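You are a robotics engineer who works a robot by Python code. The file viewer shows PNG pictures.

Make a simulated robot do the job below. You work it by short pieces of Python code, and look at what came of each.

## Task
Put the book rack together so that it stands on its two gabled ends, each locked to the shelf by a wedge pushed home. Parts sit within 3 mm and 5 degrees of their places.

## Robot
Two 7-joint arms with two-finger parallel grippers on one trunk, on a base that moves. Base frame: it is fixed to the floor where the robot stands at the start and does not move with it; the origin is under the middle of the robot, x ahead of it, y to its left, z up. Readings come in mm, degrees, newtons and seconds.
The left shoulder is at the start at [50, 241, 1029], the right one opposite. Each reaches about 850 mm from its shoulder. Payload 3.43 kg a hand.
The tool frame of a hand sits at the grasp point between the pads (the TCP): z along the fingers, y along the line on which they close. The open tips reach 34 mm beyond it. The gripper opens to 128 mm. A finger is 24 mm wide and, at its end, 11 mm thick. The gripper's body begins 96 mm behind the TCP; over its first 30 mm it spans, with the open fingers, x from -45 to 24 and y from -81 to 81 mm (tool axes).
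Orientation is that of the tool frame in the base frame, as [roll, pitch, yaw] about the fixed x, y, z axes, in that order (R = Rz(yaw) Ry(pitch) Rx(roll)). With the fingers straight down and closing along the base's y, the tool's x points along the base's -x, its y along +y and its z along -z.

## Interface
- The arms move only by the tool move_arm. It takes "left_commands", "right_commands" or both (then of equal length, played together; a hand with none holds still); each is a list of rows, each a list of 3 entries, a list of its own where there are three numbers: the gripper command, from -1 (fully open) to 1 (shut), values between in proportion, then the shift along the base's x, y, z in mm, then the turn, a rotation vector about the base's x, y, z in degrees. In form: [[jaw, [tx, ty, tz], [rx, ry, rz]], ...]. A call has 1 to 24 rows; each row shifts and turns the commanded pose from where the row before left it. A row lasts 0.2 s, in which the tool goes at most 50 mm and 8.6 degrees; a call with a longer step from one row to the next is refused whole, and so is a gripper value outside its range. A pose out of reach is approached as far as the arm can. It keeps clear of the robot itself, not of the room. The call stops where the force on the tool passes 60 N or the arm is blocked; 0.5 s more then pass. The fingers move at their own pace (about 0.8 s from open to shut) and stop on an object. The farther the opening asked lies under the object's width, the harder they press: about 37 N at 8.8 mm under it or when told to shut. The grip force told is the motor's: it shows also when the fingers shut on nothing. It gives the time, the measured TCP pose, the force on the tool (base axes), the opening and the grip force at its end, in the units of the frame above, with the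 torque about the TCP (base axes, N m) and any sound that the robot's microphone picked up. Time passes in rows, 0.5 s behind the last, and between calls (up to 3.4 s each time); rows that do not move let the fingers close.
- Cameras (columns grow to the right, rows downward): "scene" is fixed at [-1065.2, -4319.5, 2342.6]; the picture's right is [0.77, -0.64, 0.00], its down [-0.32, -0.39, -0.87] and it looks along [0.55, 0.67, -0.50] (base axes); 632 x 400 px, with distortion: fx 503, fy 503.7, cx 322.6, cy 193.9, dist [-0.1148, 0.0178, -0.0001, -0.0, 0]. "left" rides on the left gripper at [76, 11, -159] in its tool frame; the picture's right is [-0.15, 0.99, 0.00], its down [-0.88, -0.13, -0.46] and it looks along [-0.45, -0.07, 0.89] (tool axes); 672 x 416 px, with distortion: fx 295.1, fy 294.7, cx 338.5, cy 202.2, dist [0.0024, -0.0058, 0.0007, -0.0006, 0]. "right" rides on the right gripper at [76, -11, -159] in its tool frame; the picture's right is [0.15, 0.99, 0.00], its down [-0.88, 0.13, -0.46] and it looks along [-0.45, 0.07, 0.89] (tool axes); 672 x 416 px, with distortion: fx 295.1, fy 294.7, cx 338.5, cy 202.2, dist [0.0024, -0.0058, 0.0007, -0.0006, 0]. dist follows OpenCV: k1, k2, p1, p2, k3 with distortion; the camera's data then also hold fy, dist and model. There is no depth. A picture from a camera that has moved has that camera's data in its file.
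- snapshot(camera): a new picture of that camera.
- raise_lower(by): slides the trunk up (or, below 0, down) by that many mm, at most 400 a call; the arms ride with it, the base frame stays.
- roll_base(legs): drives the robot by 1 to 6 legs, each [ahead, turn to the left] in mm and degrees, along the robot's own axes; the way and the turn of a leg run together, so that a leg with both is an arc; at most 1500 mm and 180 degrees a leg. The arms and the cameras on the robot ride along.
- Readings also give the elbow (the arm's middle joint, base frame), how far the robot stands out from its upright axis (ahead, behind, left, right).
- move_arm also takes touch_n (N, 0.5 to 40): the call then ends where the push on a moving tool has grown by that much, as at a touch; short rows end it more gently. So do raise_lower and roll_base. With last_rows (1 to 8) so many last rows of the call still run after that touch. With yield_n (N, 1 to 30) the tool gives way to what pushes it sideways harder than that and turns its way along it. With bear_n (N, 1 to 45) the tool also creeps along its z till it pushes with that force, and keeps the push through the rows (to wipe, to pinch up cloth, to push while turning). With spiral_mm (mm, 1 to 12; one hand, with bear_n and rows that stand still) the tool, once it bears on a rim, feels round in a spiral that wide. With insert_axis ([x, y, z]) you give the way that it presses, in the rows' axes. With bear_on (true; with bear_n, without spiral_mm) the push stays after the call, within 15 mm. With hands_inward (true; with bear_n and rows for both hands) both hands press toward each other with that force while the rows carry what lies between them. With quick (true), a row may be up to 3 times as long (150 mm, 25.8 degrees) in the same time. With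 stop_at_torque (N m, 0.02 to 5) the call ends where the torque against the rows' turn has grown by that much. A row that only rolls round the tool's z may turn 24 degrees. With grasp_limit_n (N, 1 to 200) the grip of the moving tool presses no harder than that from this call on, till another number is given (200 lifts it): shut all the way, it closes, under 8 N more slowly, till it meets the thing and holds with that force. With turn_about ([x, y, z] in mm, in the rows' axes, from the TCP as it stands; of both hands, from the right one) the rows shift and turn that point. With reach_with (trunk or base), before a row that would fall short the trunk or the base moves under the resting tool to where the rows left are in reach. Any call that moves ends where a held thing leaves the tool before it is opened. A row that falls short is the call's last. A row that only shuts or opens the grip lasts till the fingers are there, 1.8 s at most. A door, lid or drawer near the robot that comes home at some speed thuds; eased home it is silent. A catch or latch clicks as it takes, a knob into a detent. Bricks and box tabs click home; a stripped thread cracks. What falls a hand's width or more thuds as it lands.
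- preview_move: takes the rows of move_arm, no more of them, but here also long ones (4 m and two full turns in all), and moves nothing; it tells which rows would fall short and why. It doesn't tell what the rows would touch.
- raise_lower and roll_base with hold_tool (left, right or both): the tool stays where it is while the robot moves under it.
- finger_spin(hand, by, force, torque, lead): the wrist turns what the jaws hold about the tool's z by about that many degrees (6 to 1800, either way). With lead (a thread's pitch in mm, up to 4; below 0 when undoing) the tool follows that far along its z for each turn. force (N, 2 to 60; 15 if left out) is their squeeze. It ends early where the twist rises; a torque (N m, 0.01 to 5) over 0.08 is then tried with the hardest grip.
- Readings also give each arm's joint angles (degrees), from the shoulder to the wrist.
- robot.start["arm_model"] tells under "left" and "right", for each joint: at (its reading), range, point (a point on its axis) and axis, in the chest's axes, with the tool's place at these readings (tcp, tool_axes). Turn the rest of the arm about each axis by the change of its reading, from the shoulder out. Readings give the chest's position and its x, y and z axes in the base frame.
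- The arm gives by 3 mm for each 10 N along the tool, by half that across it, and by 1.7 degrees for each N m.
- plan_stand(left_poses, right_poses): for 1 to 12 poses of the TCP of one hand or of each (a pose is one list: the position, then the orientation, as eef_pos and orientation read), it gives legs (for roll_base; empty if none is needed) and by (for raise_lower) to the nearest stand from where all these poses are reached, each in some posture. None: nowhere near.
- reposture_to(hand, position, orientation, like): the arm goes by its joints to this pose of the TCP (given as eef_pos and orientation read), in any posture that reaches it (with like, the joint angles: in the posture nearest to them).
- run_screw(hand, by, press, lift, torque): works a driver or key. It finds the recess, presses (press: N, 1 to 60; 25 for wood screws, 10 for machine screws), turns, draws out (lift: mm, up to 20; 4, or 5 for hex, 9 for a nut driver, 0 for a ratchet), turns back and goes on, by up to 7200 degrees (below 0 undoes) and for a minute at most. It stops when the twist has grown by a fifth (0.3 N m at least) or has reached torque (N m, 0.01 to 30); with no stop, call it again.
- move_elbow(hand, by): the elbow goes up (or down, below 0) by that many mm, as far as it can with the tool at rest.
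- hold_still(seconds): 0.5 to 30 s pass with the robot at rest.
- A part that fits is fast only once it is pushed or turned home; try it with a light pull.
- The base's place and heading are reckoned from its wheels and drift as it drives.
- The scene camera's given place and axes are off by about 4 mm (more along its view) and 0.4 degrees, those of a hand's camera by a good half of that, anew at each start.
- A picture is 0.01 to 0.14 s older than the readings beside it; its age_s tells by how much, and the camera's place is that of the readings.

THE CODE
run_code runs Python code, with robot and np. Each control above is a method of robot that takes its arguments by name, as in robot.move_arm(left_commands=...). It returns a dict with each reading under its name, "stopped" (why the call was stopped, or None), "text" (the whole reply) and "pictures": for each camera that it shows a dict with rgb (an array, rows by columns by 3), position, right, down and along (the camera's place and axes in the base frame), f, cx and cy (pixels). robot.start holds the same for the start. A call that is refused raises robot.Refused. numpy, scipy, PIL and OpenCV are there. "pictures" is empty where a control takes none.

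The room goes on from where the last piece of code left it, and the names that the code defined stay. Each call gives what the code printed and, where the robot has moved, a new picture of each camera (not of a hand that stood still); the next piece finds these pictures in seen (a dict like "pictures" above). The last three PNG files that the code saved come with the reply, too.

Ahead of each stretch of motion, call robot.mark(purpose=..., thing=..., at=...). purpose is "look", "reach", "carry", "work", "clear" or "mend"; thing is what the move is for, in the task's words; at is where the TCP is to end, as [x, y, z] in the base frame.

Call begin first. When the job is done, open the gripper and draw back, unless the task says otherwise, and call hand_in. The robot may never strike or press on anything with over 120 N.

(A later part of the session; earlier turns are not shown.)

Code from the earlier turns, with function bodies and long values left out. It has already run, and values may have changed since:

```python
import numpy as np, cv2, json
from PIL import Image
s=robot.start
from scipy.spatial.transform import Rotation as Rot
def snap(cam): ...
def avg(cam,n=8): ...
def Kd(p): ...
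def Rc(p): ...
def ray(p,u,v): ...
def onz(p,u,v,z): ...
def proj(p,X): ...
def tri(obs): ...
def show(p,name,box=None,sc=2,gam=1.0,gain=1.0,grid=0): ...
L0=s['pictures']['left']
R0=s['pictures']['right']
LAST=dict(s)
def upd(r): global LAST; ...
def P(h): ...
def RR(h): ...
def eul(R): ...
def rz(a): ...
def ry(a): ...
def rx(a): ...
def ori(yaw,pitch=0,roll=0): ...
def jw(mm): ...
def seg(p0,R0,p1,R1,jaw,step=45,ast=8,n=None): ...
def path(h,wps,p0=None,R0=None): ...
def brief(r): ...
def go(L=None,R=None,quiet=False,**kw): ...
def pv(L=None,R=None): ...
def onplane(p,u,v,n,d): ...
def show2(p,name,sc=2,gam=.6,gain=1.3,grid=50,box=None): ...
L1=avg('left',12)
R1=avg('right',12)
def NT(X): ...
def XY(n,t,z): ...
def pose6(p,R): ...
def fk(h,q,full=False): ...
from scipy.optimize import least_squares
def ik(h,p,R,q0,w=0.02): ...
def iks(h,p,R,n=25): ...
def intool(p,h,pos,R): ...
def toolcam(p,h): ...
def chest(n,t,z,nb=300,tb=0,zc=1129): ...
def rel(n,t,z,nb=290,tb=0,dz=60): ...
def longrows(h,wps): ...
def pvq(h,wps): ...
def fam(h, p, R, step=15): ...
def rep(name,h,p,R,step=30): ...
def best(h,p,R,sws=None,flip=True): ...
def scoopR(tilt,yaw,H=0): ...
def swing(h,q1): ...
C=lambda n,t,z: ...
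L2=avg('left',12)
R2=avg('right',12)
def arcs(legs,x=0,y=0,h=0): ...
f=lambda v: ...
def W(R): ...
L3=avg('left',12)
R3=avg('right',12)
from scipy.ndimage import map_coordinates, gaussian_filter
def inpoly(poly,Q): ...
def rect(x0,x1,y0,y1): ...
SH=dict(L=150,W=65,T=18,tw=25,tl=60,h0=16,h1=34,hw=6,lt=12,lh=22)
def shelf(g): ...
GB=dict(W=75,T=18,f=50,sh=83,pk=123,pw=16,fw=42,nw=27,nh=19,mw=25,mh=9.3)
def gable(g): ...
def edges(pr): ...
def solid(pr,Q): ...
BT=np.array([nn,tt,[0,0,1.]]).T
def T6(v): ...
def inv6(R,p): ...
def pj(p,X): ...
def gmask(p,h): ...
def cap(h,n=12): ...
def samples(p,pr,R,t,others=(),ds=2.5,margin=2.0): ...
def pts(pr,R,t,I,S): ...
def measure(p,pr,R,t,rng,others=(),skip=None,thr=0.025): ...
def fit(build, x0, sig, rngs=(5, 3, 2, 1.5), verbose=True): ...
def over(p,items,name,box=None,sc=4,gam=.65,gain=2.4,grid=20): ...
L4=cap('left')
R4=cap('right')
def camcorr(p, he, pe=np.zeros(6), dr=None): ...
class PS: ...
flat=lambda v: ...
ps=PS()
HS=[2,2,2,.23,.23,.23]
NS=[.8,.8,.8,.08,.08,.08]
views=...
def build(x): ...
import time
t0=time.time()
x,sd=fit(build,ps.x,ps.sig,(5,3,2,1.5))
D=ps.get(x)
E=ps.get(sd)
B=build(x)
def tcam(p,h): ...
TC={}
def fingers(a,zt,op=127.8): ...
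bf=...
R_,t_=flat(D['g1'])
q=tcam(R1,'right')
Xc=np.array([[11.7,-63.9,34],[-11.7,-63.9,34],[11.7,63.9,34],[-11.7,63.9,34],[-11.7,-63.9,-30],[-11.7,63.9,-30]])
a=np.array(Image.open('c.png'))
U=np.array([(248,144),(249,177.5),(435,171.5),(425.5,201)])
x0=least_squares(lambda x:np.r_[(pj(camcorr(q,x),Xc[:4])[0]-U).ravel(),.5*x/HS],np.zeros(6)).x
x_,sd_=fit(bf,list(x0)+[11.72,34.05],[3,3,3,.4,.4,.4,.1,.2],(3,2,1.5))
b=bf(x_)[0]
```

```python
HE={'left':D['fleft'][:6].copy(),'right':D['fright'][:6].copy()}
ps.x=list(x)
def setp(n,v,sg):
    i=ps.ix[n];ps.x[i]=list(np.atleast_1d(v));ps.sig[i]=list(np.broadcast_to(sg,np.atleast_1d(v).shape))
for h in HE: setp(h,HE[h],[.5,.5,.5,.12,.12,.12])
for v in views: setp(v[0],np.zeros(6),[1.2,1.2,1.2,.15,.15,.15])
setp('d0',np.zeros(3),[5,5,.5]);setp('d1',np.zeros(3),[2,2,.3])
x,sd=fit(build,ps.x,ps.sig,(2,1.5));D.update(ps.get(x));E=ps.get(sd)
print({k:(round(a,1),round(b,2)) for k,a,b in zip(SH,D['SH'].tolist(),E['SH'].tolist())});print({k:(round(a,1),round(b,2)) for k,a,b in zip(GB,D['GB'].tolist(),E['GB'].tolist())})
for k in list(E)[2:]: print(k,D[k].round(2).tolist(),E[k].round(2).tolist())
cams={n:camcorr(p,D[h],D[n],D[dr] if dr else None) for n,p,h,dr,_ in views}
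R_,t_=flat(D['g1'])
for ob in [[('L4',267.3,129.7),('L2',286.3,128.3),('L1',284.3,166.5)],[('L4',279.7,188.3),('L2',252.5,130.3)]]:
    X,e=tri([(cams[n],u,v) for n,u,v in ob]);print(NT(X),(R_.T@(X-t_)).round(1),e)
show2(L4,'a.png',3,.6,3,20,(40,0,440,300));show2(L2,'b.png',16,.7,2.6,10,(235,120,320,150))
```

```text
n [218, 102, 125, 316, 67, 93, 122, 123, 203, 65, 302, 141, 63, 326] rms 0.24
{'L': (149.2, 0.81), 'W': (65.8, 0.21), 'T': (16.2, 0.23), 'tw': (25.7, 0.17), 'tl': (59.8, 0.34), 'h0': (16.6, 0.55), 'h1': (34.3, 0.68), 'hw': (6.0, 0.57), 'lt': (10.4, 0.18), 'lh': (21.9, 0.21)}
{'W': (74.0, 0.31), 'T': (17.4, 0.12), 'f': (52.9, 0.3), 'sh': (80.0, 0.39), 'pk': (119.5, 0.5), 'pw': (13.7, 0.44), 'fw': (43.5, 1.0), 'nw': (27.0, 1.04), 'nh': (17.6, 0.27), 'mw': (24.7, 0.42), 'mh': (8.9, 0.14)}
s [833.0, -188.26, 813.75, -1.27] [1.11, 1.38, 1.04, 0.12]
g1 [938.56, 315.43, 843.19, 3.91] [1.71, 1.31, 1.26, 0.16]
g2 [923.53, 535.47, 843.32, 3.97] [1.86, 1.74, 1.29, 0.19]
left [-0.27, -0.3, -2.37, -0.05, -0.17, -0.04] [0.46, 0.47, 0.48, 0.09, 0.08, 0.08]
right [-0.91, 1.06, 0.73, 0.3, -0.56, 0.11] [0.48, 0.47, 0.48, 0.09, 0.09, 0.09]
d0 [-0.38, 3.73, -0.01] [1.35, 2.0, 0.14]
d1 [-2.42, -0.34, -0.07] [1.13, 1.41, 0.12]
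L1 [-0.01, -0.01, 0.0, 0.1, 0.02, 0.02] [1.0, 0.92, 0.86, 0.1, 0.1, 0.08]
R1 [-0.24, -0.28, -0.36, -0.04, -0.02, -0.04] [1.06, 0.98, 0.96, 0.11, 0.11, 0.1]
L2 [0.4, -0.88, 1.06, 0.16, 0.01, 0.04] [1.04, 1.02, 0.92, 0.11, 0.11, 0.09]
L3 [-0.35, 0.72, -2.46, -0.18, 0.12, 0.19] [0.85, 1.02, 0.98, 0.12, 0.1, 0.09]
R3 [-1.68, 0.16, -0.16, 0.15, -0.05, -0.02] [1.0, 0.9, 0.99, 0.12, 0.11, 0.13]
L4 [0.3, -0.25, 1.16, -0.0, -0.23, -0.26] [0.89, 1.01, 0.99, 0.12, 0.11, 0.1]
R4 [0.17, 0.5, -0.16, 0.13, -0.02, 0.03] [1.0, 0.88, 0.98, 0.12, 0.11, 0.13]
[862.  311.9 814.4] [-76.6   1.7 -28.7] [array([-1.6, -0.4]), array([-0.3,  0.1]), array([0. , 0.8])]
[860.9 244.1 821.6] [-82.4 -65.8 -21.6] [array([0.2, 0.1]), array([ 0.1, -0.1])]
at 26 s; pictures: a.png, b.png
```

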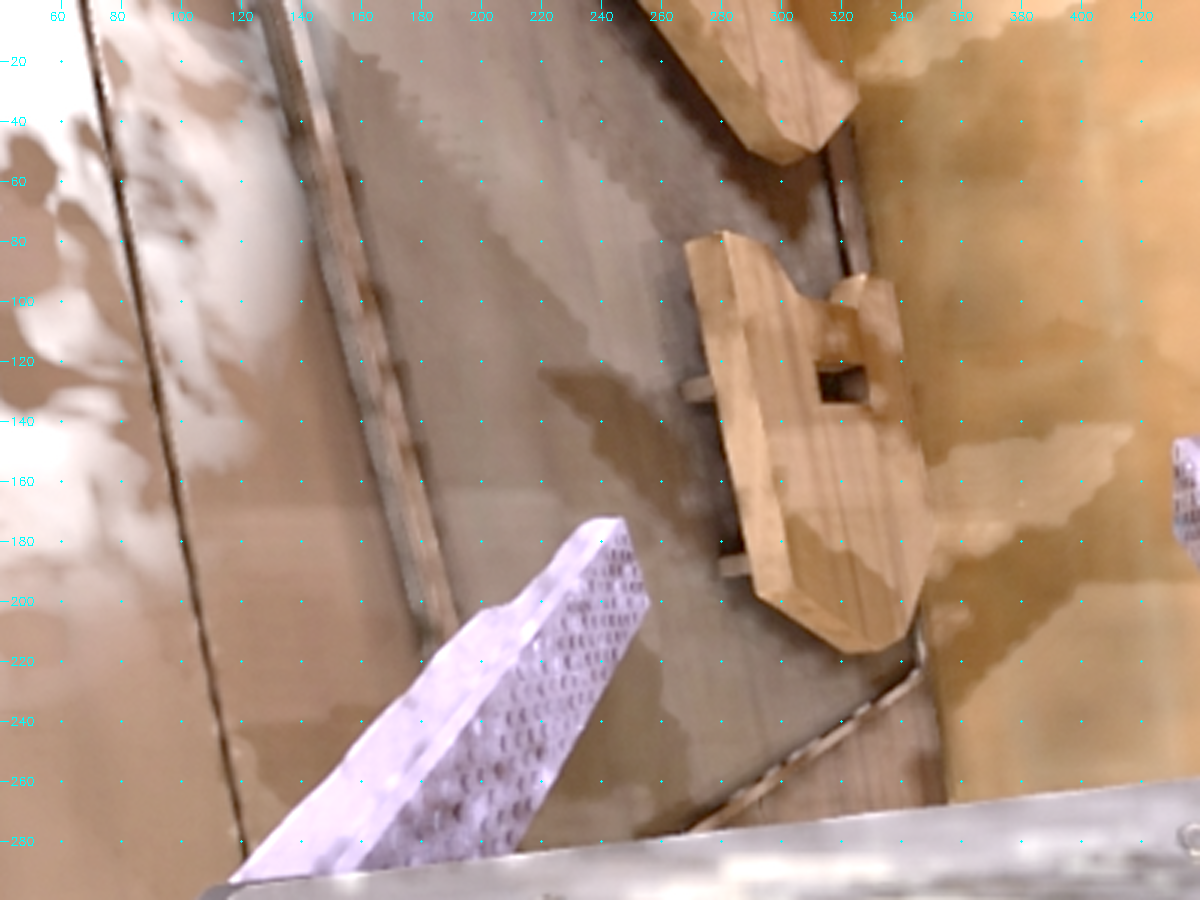

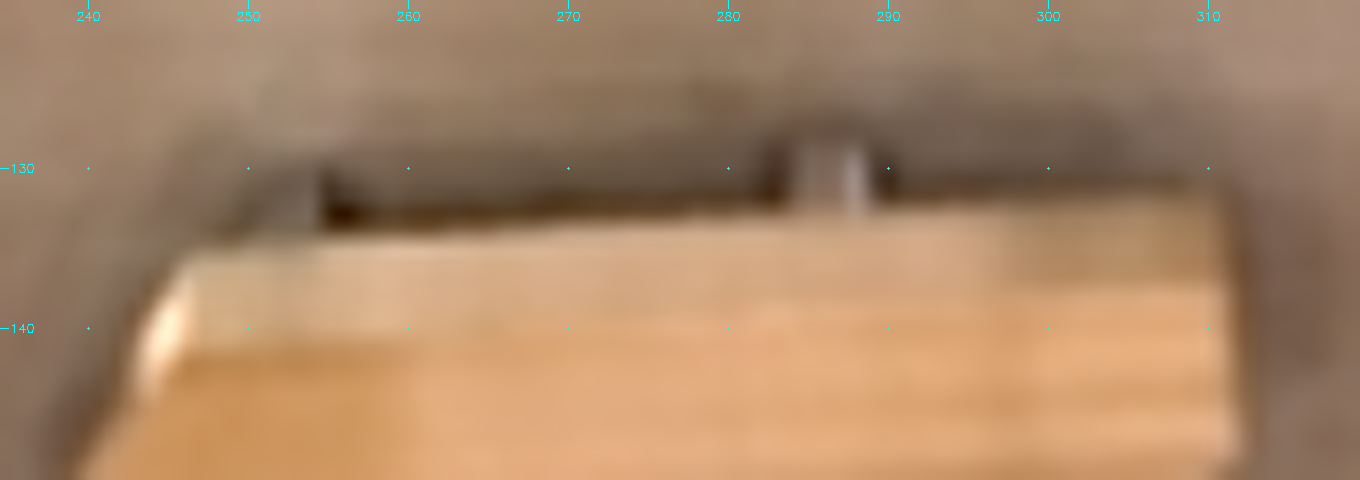

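```python
x,sd=fit(build,ps.x,ps.sig,(6,4,3,2,1.5));D.update(ps.get(x));E=ps.get(sd)
print({k:(round(a,1),round(b,2)) for k,a,b in zip(SH,D['SH'].tolist(),E['SH'].tolist())});print({k:(round(a,1),round(b,2)) for k,a,b in zip(GB,D['GB'].tolist(),E['GB'].tolist())})
for k in list(E)[2:]: print(k,D[k].round(2).tolist(),E[k].round(2).tolist())
RT=Rot.from_matrix(BT)
def gpose(g,tilt,yaw,Yent,depth,zlow,op=128):
    # hand pose for sliding under an end; depth: tip centre past the edge along the finger; zlow: height of the finger's lowest corner
    Rg,tg=flat(g);R=Rot.from_matrix(Rg)*scoopR(tilt,yaw);M=R.as_matrix()
    tipxy=tg+Rg@np.array([-75+depth*np.cos(np.radians(yaw)),Yent+depth*np.sin(np.radians(yaw)),0])
    p=tipxy-M@np.array([0,-op/2,34.]);low=min((M@np.array([xx,-op/2-11,33.]))[2] for xx in(-12,12))
    p[2]=zlow-low;return p,R
pL,RL=gpose(D['g1'],10,25,-42,-22,835)
Rs,ts=flat(D['s']);RRr=Rot.from_matrix(Rs)*ori(90,32);pR=ts+Rs@np.array([59,45,35+45])
print(NT(pL),NT(pR))
Lr=path('left',[dict(p=pL,R=RL,n=5)]);Rr=path('right',[dict(p=pR,R=RRr,j=jw(50),n=5)])
r=pv(Lr,Rr)
```

```text
n [227, 102, 127, 369, 72, 147, 124, 123, 203, 65, 472, 208, 64, 452] rms 0.22
{'L': (148.9, 0.46), 'W': (65.4, 0.19), 'T': (16.2, 0.21), 'tw': (25.3, 0.12), 'tl': (60.4, 0.26), 'h0': (16.4, 0.42), 'h1': (34.7, 0.43), 'hw': (6.3, 0.24), 'lt': (12.3, 0.1), 'lh': (21.0, 0.2)}
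{'W': (74.9, 0.26), 'T': (17.8, 0.1), 'f': (53.9, 0.26), 'sh': (80.9, 0.34), 'pk': (120.8, 0.41), 'pw': (14.1, 0.38), 'fw': (44.1, 0.88), 'nw': (27.3, 0.89), 'nh': (18.1, 0.24), 'mw': (25.0, 0.35), 'mh': (9.1, 0.14)}
s [835.53, -188.28, 817.76, -0.96] [1.03, 1.12, 0.94, 0.11]
g1 [949.11, 317.07, 838.59, 4.04] [1.45, 1.26, 1.06, 0.15]
g2 [932.84, 540.15, 838.83, 4.12] [1.67, 1.64, 1.11, 0.18]
left [-0.79, -0.33, -2.21, -0.07, -0.15, -0.01] [0.46, 0.47, 0.48, 0.08, 0.08, 0.08]
right [-0.43, 1.25, 0.51, 0.1, -0.34, 0.1] [0.48, 0.47, 0.48, 0.08, 0.09, 0.09]
d0 [5.01, 2.82, 0.25] [1.27, 1.83, 0.13]
d1 [-0.12, -0.38, -0.19] [1.1, 1.34, 0.11]
L1 [-1.21, -0.04, 0.39, 0.1, 0.02, 0.02] [0.99, 0.91, 0.86, 0.1, 0.1, 0.08]
R1 [1.28, 0.16, -0.23, 0.17, 0.13, -0.01] [1.02, 0.94, 0.92, 0.1, 0.1, 0.1]
L2 [0.12, -0.29, 0.34, 0.11, -0.06, 0.03] [1.04, 1.01, 0.9, 0.1, 0.11, 0.09]
L3 [-0.1, -0.18, 0.05, -0.05, 0.04, -0.0] [0.83, 1.0, 0.97, 0.12, 0.1, 0.09]
R3 [-0.03, 0.73, -0.82, -0.12, 0.02, -0.03] [0.99, 0.83, 0.93, 0.1, 0.11, 0.12]
L4 [-1.43, -0.05, -0.06, -0.11, -0.04, -0.02] [0.83, 0.99, 0.95, 0.12, 0.1, 0.09]
R4 [-0.25, 0.57, -0.88, -0.14, 0.1, -0.01] [0.98, 0.83, 0.93, 0.1, 0.11, 0.12]
[839.8 243.5 914.9] [ 895.3 -144.3  897.8]
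every row is in reach
at 26 s; pictures: scene
```

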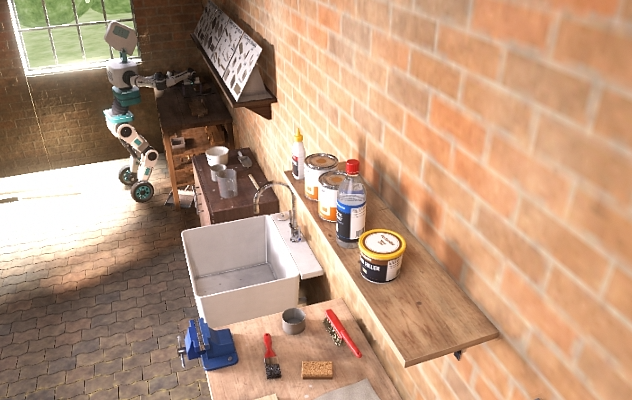

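```python
SH=dict(zip(SH,D['SH'].tolist()));GB=dict(zip(GB,D['GB'].tolist()));SH['T']=17.6
HE={h:D[h].copy() for h in HE}
pL,RL=gpose(D['g1'],10,25,-42,-22,822)
Lr=path('left',[dict(p=pL,R=RL,n=6)]);Rr=path('right',[dict(p=pR,R=RRr,j=jw(50),n=6)])
robot.mark(purpose='reach',thing='first gabled end and shelf',at=pL.round().tolist())
r=go(Lr,Rr);print(NT(P('left')),NT(pL),NT(P('right')),NT(pR),NT(r['left_elbow']))
L5=cap('left');R5=cap('right')
def fitpose(p,pr,v0,sig=(6,6,6,1,1,1),rngs=(6,4,2,1.5),others=(),skip=None,verbose=True):
    q=camcorr(p,HE[p['h']]);R0_,t0_=T6(v0)
    def mk(x): return R0_@Rot.from_rotvec(x[3:],degrees=True).as_matrix(),t0_+R0_@x[:3]
    x,sd=fit(lambda x:[(q,pr,*mk(x),others,skip)],np.zeros(6),sig,rngs,verbose)
    v=inv6(*mk(x))
    if verbose: print('pose',v.round(2).tolist(),'sd',sd.round(2).tolist())
    return v,q
f6=lambda v:[v[0],v[1],v[2],0,0,v[3]]
vg,qL=fitpose(L5,gable(GB),f6(D['g1']),(6,6,6,.5,.5,1));vs,qR=fitpose(R5,shelf(SH),f6(D['s']),(6,6,6,.5,.5,1))
over(qL,[(gable(GB),*T6(vg))],'a.png',(170,0,420,270),4);over(qR,[(shelf(SH),*T6(vs))],'b.png',(230,0,560,280),4)
```

```text
t 27.4 stopped: None
  left [874.4, -40.7, 900.7] [99.1, -3.9, 99.7] F [-0.5, 0.2, 0.3] T [-0.02, 0.03, 0.01] open 127.9 0.1 q [44.4, 12.3, -64.2, 83.5, -34.7, -74.0, -11.8]
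  right [799.9, -426.6, 898.0] [179.7, 32.0, -109.7] F [0.0, -1.0, 0.0] T [0.0, 0.01, 0.03] open 50.4 0.1 q [82.2, 43.8, -82.9, 53.8, 114.3, -75.5, -69.0]
  > left joints allow a turn about the tool's z of: [220.0, -190.0]
  > right joints allow a turn about the tool's z of: [250.0, -100.0]
  > stops so far: 1
[840.9 243.3 900.7] [839.8 243.5 901.9] [ 894.7 -146.1  898. ] [ 895.3 -144.3  897.8] [410.9 327.9 927.5]
n [273] rms 0.16
pose [949.73, 315.94, 839.26, 0.27, 0.17, 4.13] sd [0.27, 0.09, 0.12, 0.07, 0.06, 0.14]
n [703] rms 0.21
pose [833.47, -181.42, 811.56, 0.04, 1.75, -1.16] sd [0.03, 0.46, 0.13, 0.08, 0.07, 0.02]
at 27 s; pictures: scene, right, left, a.png, b.png
```

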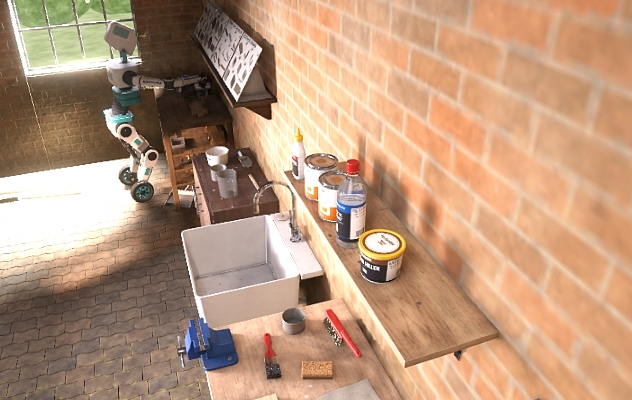

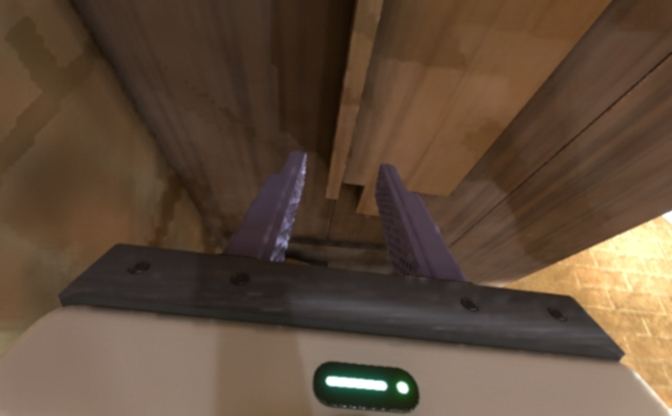

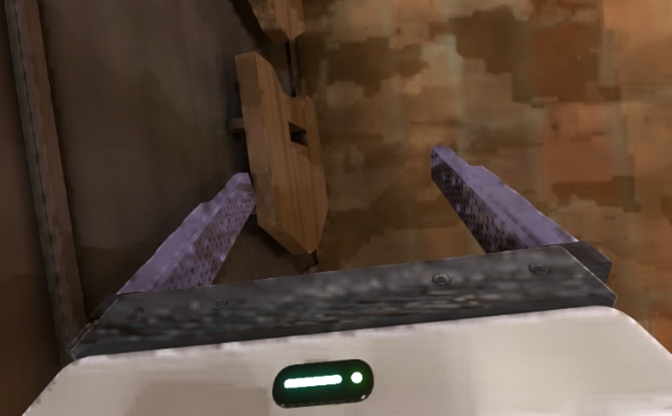

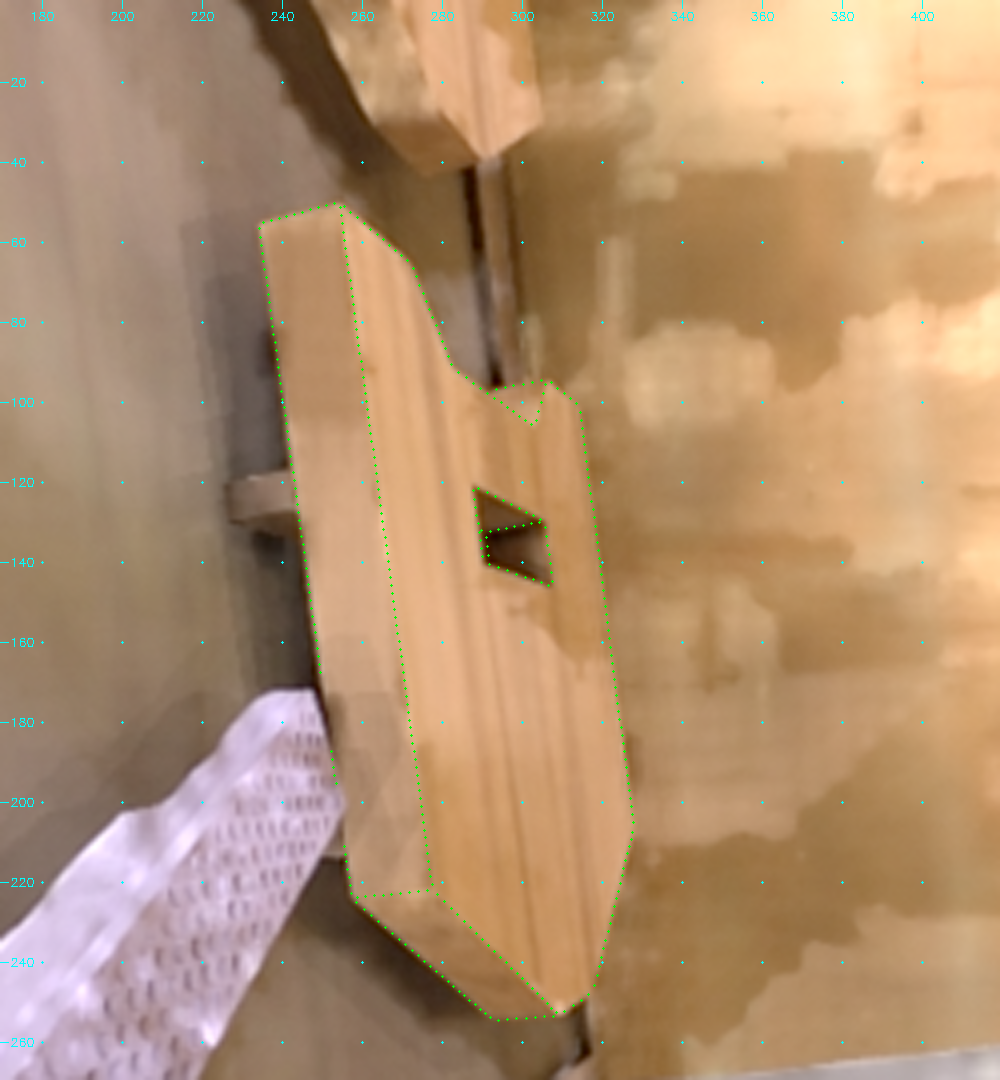

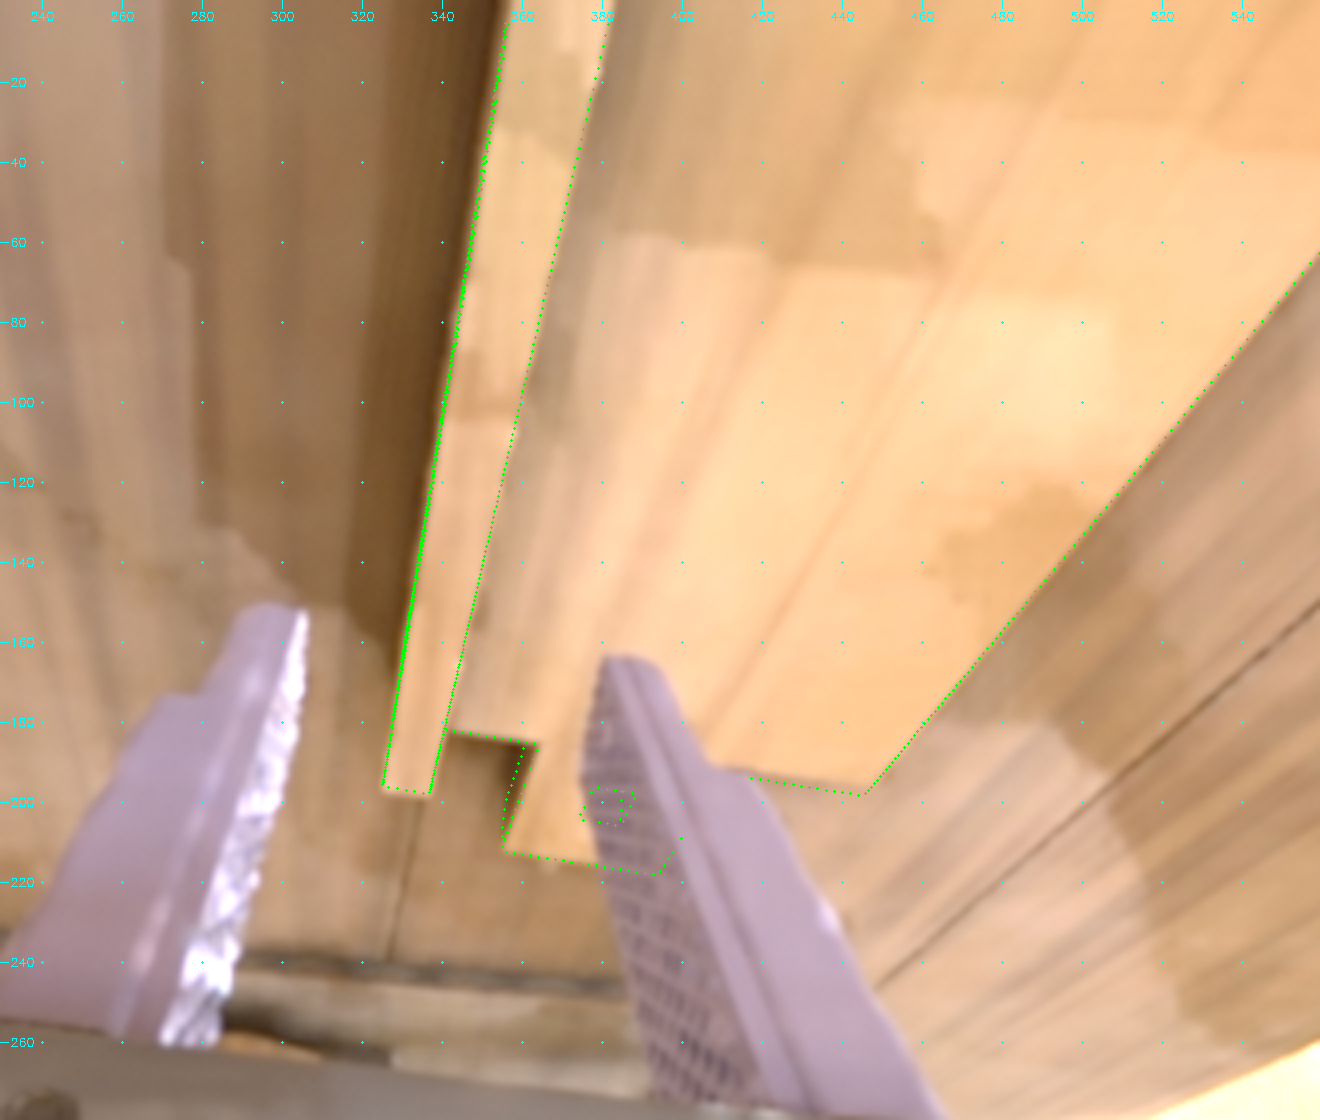

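```python
def gmask2(p,h,op):
    q=camcorr(tcam(p,h),HE[h]);m=np.zeros((416,672),np.uint8)
    for sg in(1,-1):
        for th,z0,z1 in[(11,-12,35),(16.5,-100,-7)]:
            X=np.array([[a,sg*(op/2+b),c] for a in(-12,12) for b in(0,th) for c in(z0,z1)])
            cv2.fillConvexPoly(m,cv2.convexHull(pj(q,X)[0].round().astype(np.int32)),1)
    pl=np.array([(0,415),(25,400),(66,350),(108,290),(590,236),(616,258),(620,305),(671,340),(671,415)]) if h=='left' else np.array([(0,350),(36,312),(32,285),(90,235),(580,290),(628,352),(665,400),(671,415),(0,415)])
    cv2.fillPoly(m,[pl.astype(np.int32)],1);return cv2.dilate(m,np.ones((5,5),np.uint8))>0
def cap(h,n=12):
    p=avg(h,n);p['h']=h;p['op']=LAST[h+'_opening'];p['mask']=gmask2(p,h,p['op']);p['tp']=P(h);p['tR']=RR(h);p['q']=LAST[h+'_joint angles']
    # one consistent frame: camera = TCP reading x known mounting
    q=tcam(p,h);M=p['tR'].as_matrix();p['pos_given']=p['position'].copy()
    pe=.5*(p['tp']+p['position']-M@q['position']);p['tp2']=pe
    p['position']=pe+M@q['position']
    for k in('right','down','along'):p[k]=M@q[k]
    return p
L5=cap('left');R5=cap('right');print(NT(L5['tp']),NT(L5['tp2']),NT(R5['tp']),NT(R5['tp2']))
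lipskip=lambda X:(X[:,0]>60)&(X[:,2]<10)
vg,qL=fitpose(L5,gable(GB),f6(D['g1']),(6,6,6,.2,.2,1));vs,qR=fitpose(R5,shelf(SH),f6(D['s']),(6,6,6,.05,.05,1),skip=lipskip)
over(qR,[(shelf(SH),*T6(vs))],'b.png',(230,0,560,280),4)
Rg,tg=T6(vg)
for uv in[(227.5,119),(229,130)]:
    print(uv,[(Rg.T@(onplane(qL,*uv,Rg[:,0],Rg[:,0]@tg+xx)-tg)).round(1) for xx in(-75,-70,-65)])
```

```text
[840.9 243.3 900.7] [840.2 242.5 901.7] [ 894.7 -146.1  898. ] [ 894.5 -145.8  897.7]
n [268] rms 0.16
pose [950.73, 316.46, 839.11, 0.13, -0.02, 4.12] sd [0.27, 0.09, 0.12, 0.06, 0.06, 0.14]
n [89] rms 0.17
pose [834.4, -188.3, 814.95, -0.02, -0.01, -0.98] sd [0.13, 0.44, 0.22, 0.05, 0.05, 0.06]
(227.5, 119) [array([-75. ,   6.2, -31.3]), array([-70. ,   7.8, -34.5]), array([-65. ,   9.4, -37.6])]
(229, 130) [array([-75. ,  -2.7, -31.4]), array([-70. ,  -1.3, -34.5]), array([-65. ,   0.1, -37.7])]
at 27 s; pictures: b.png
```

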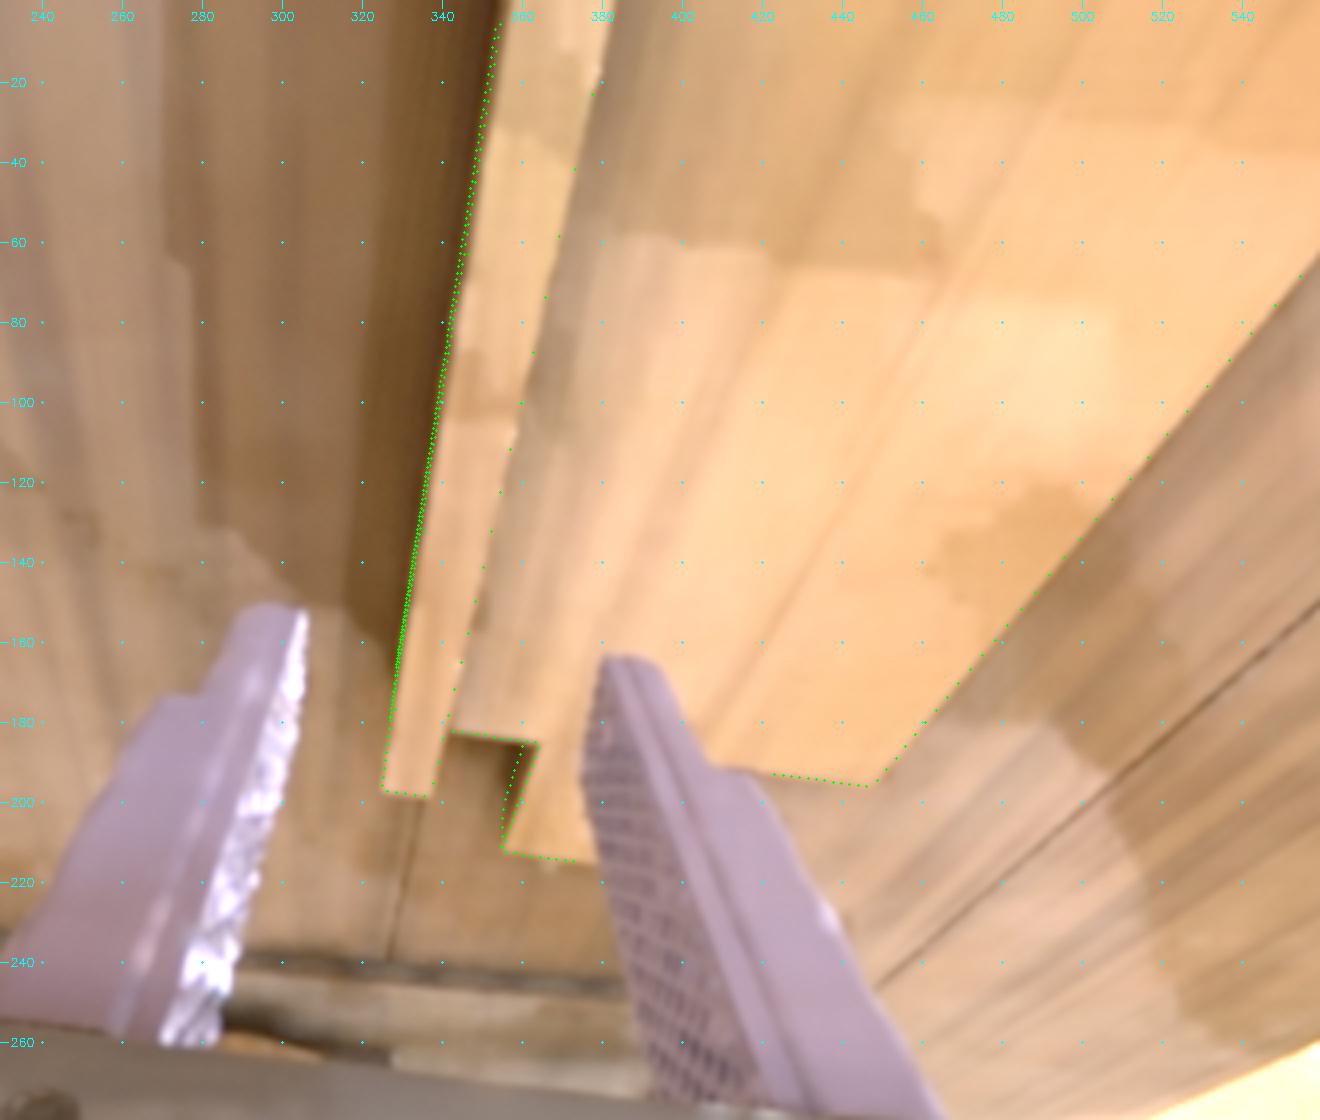

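```python
def samples(p,pr,R,t,others=(),ds=2.5,margin=2.0):
    E=edges(pr);I=[];S=[];Ew=E@R.T+t
    for i,(a,b) in enumerate(Ew):
        n=int(np.linalg.norm(b-a)*3)+3;s_=np.linspace(0,1,n);X=a+(b-a)*s_[:,None]
        Y=(X-p['position'])@Rc(p).T;ok=(Y[:,2]>20)&(np.abs(Y[:,0])<1.2*Y[:,2])&(np.abs(Y[:,1])<.8*Y[:,2])
        if ok.sum()<3: continue
        s_=s_[ok];uv=pj(p,X[ok])[0];c=np.r_[0,np.cumsum(np.linalg.norm(np.diff(uv,axis=0),axis=1))];l=c[-1]
        if l<2*margin+1: continue
        n=max(1,int((l-2*margin)/ds));S+=list(np.interp(margin+(np.arange(n)+.5)*(l-2*margin)/n,c,s_));I+=[i]*n
    I=np.array(I,int);S=np.array(S)
    if len(I)==0: return I,S
    X=Ew[I,0]+(Ew[I,1]-Ew[I,0])*S[:,None];uv,z=pj(p,X)
    ok=(uv[:,0]>5)&(uv[:,0]<666)&(uv[:,1]>5)&(uv[:,1]<410);I,S,X,uv=I[ok],S[ok],X[ok],uv[ok]
    if 'mask' in p:
        ok=~p['mask'][uv[:,1].round().astype(int),uv[:,0].round().astype(int)];I,S,X=I[ok],S[ok],X[ok]
    d=p['position']-X;d/=np.linalg.norm(d,axis=1)[:,None]
    Q=X[:,None]+d[:,None]*np.r_[.3,1,np.arange(2,170,2.)][None,:,None]
    hid=solid(pr,(Q-t)@R).any(1)
    for pr2,R2,t2 in others: hid|=solid(pr2,(Q-t2)@R2).any(1)
    return I[~hid],S[~hid]
vs,qR=fitpose(R5,shelf(SH),f6(D['s']),(6,6,6,.05,.05,1),skip=lipskip)
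g1=np.array([vg[0],vg[1],vg[2],vg[5]])
pL,RL=gpose(g1,10,25,-42,-14,812)
Rs,ts=T6(vs);pR=ts+Rs@np.array([SH['W']-SH['lt']/2,45,0]);pR[2]=817.8+35+5
robot.mark(purpose='reach',thing='first gabled end and shelf',at=pL.round().tolist())
r=go(path('left',[dict(p=pL,R=RL,n=3)],p0=L5['tp2']),path('right',[dict(p=pR,R=RRr,j=jw(36),n=3)],p0=R5['tp2']))
print(NT(P('left')),NT(pL),NT(P('right')),NT(pR))
r=go([[-1,[0,0,-1.],[0,0,0]]]*12,touch_n=2.5);print(NT(P('left')),'lowest corner',812+P('left')[2]-pL[2])
```

```text
n [300] rms 0.15
pose [834.43, -188.44, 815.03, -0.01, -0.02, -1.0] sd [0.04, 0.34, 0.12, 0.04, 0.05, 0.03]
t 28.5 stopped: None
  left [884.7, -39.7, 891.3] [98.9, -4.4, 99.8] F [-0.3, -0.1, -0.5] T [0.0, 0.0, 0.0] open 127.9 0.1 q [45.2, 11.8, -65.0, 80.1, -34.9, -72.3, -10.2]
  right [800.8, -422.8, 858.7] [-179.8, 31.8, -109.4] F [-0.3, 0.0, 0.1] T [0.02, 0.0, 0.01] open 35.5 0.0 q [79.8, 42.8, -85.8, 52.3, 116.1, -71.1, -72.0]
  > left joints allow a turn about the tool's z of: [220.0, -200.0]
  > right joints allow a turn about the tool's z of: [250.0, -100.0]
  > stops so far: 1
[850.3 247.5 891.3] [848.6 246.7 891.9] [ 894.3 -142.2  858.7] [ 894.4 -144.5  857.8]
t 30.7 stopped: stopped in row 9 (left hand): the force on the tool changed by as much as was asked; the commanded pose now lies on the row's line, as far along as the tool got
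  left [883.3, -38.0, 886.5] [98.8, -4.4, 99.8] F [-0.3, 0.3, 0.6] T [0.0, -0.05, -0.01] open 127.8 0.0 q [44.8, 11.8, -65.2, 79.6, -35.5, -72.0, -9.6]
  right [800.7, -422.8, 858.5] [-179.8, 31.8, -109.4] F [0.3, -0.4, -0.4] T [0.01, 0.0, 0.0] open 35.5 0.1 q [79.8, 42.9, -85.8, 52.4, 116.0, -71.1, -71.9]
  > left joints allow a turn about the tool's z of: [220.0, -200.0]
  > stops so far: 1
  > stopped in row 9 (left hand): the force on the tool changed by as much as was asked; the commanded pose now lies on the row's line, as far along as the tool got
[848.4 248.7 886.5] lowest corner 806.5652788764833
at 31 s; pictures: scene, right, left
```

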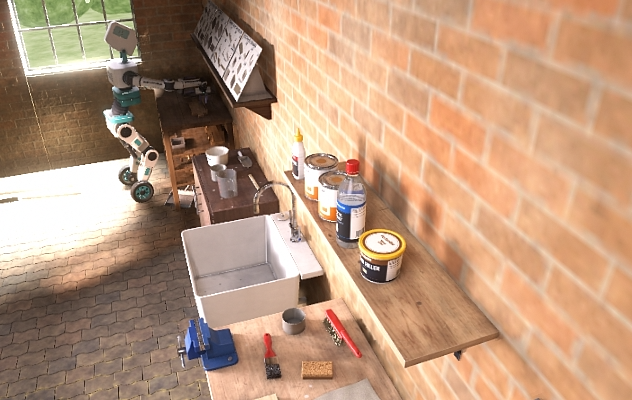

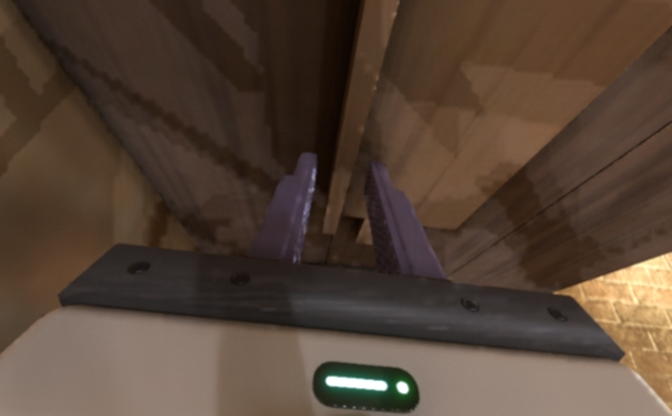

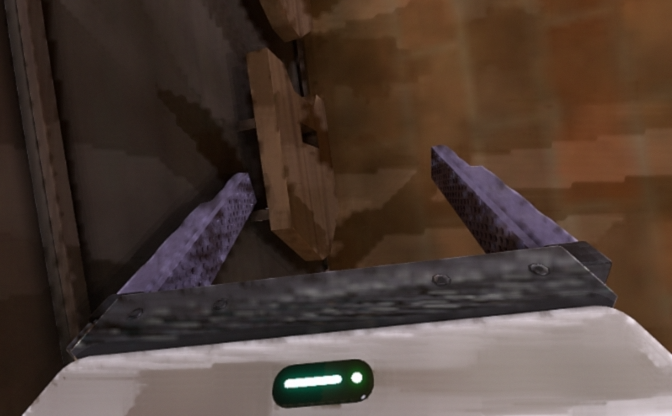

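```python
L6=cap('left');R6=cap('right')
vg,qL=fitpose(L6,gable(GB),vg,(3,3,3,.2,.2,.5),(4,2,1.5));vs,qR=fitpose(R6,shelf(SH),vs,(3,3,3,.05,.05,.5),(4,2,1.5),skip=lipskip)
def inpart(v,pt,Rt,X):
    Rg,tg=T6(v);return ((np.array(X,float)@Rt.as_matrix().T+pt)-tg)@Rg
print(NT(L6['tp2']));print(inpart(vg,L6['tp2'],L6['tR'],[[11.7,-64,34],[-11.7,-64,34],[11.7,-64,10],[-11.7,-64,10],[11.7,-75,30],[-11.7,-75,30],[11.7,-80,-9],[-11.7,-80,-9],[24,-81,-96],[-45,-81,-96]]).round(1))
print(inpart(vs,R6['tp2'],R6['tR'],[[11.7,-17.7,34],[11.7,17.7,34],[-11.7,17.7,34]]).round(1))
Rg,tg=T6(vg)
for uv in[(239,121),(240,130),(254,212),(256,221)]:
    print(uv,(Rg.T@(onz(qL,*uv,tg[2]-32.5)-tg)).round(1))
over(qL,[(gable(GB),*T6(vg))],'a.png',(190,30,360,280),5,grid=10)
```

```text
n [300] rms 0.21
pose [950.14, 317.06, 839.52, 0.16, -0.06, 4.11] sd [0.24, 0.09, 0.1, 0.06, 0.05, 0.11]
n [341] rms 0.18
pose [833.53, -187.23, 815.63, -0.0, 0.0, -1.06] sd [0.04, 0.38, 0.1, 0.04, 0.05, 0.03]
[847.7 247.8 887. ]
[[ -92.5  -36.5  -19.6]
 [ -82.8  -57.8  -21.4]
 [-113.9  -46.6  -15.9]
 [-104.3  -67.9  -17.7]
 [ -97.9  -38.2  -29.8]
 [ -88.3  -59.4  -31.6]
 [-133.7  -54.6  -28.7]
 [-124.   -75.8  -30.5]
 [-216.7  -79.9  -15.4]
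 [-188.2 -142.6  -20.5]]
[[77.9 54.1  8.3]
 [42.5 53.9  8.2]
 [42.4 73.7 20.5]]
(239, 121) [-72.2   6.  -32.4]
(240, 130) [-72.7  -1.1 -32.4]
(254, 212) [-70.1 -65.8 -32.2]
(256, 221) [-69.1 -73.2 -32.2]
at 31 s; pictures: a.png
```

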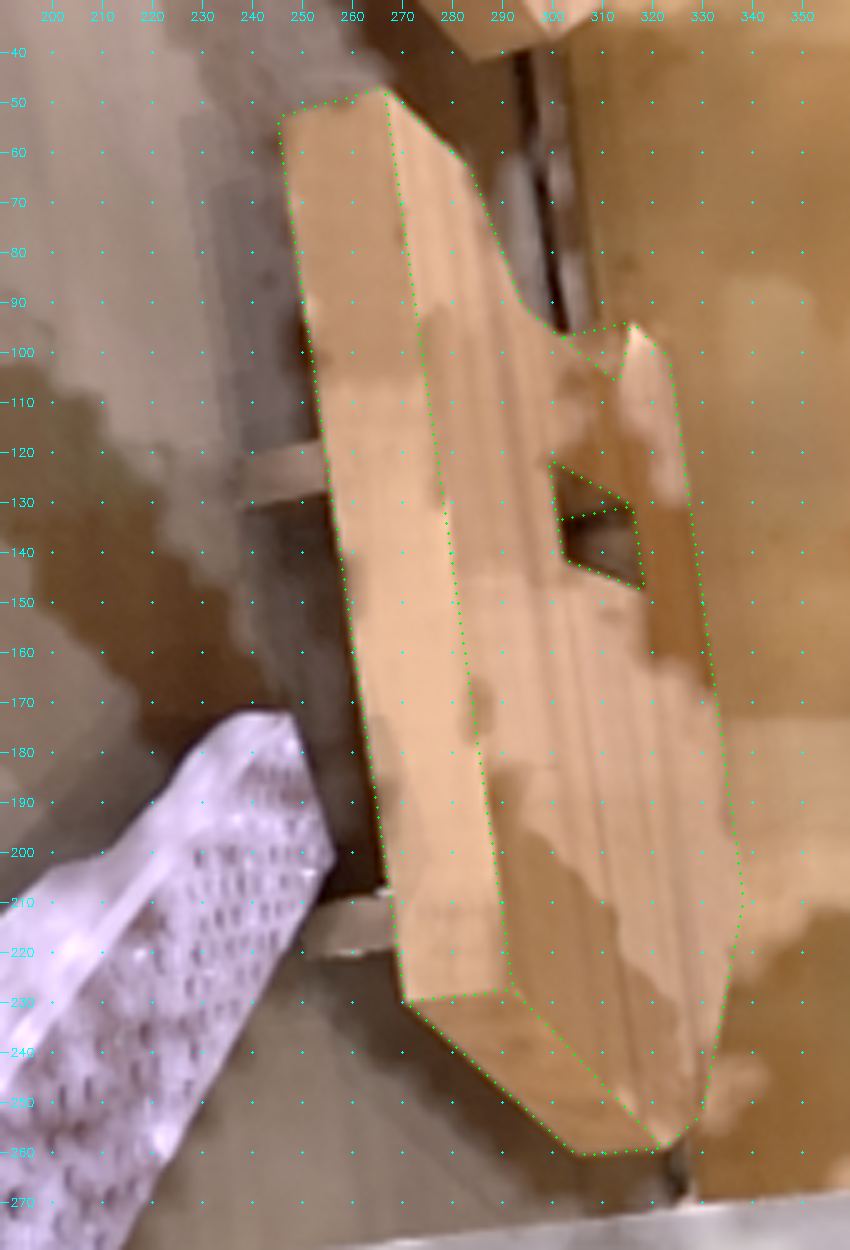

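```python
cams={n:camcorr(p,D[h],D[n],D[dr] if dr else None) for n,p,h,dr,_ in views}
X,e=tri([(cams['L1'],168,116),(cams['R1'],462.5,138)]);print('rim corner',NT(X),e)
show2(L6,'a.png',5,.6,3,20,(0,100,200,330));show2(L5,'b.png',5,.6,3,20,(0,100,200,330))
for nm,q in[('L4',cams['L4']),('L5',camcorr(L5,HE['left'])),('L6',qL)]:
    print(nm,NT(q['position']))
    im=q['rgb'].mean(2);row=200
    lo,hi={'L4':(165,200),'L5':(25,75),'L6':(25,75)}[nm]
    print([(u,int(im[row-2:row+3,u].mean())) for u in range(lo,hi)])
```

```text
rim corner [758.  145.6 806.6] [array([0.4, 1.6]), array([ 0.3, -1.5])]
L4 [ 588.1  242.9 1022.4]
[(165, 28), (166, 27), (167, 27), (168, 26), (169, 25), (170, 25), (171, 25), (172, 23), (173, 20), (174, 18), (175, 17), (176, 22), (177, 27), (178, 28), (179, 28), (180, 28), (181, 27), (182, 31), (183, 33), (184, 37), (185, 38), (186, 33), (187, 33), (188, 34), (189, 34), (190, 28), (191, 22), (192, 22), (193, 24), (194, 26), (195, 27), (196, 29), (197, 31), (198, 32), (199, 32)]
L5 [666.4 233.2 942.6]
[(25, 31), (26, 29), (27, 28), (28, 27), (29, 26), (30, 24), (31, 22), (32, 20), (33, 24), (34, 32), (35, 34), (36, 35), (37, 36), (38, 37), (39, 37), (40, 38), (41, 38), (42, 35), (43, 28), (44, 27), (45, 39), (46, 44), (47, 46), (48, 46), (49, 48), (50, 50), (51, 51), (52, 52), (53, 51), (54, 51), (55, 47), (56, 46), (57, 46), (58, 46), (59, 46), (60, 46), (61, 46), (62, 46), (63, 45), (64, 45), (65, 45), (66, 42), (67, 28), (68, 16), (69, 16), (70, 18), (71, 21), (72, 23), (73, 25), (74, 30)]
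L6 [673.9 237.9 927.8]
[(25, 33), (26, 31), (27, 31), (28, 30), (29, 28), (30, 27), (31, 26), (32, 23), (33, 20), (34, 25), (35, 40), (36, 39), (37, 39), (38, 41), (39, 42), (40, 43), (41, 45), (42, 49), (43, 51), (44, 51), (45, 44), (46, 36), (47, 45), (48, 54), (49, 54), (50, 54), (51, 54), (52, 53), (53, 51), (54, 49), (55, 47), (56, 40), (57, 33), (58, 32), (59, 36), (60, 40), (61, 41), (62, 42), (63, 42), (64, 42), (65, 42), (66, 42), (67, 42), (68, 42), (69, 42), (70, 43), (71, 38), (72, 20), (73, 6), (74, 6)]
at 31 s; pictures: a.png, b.png
```

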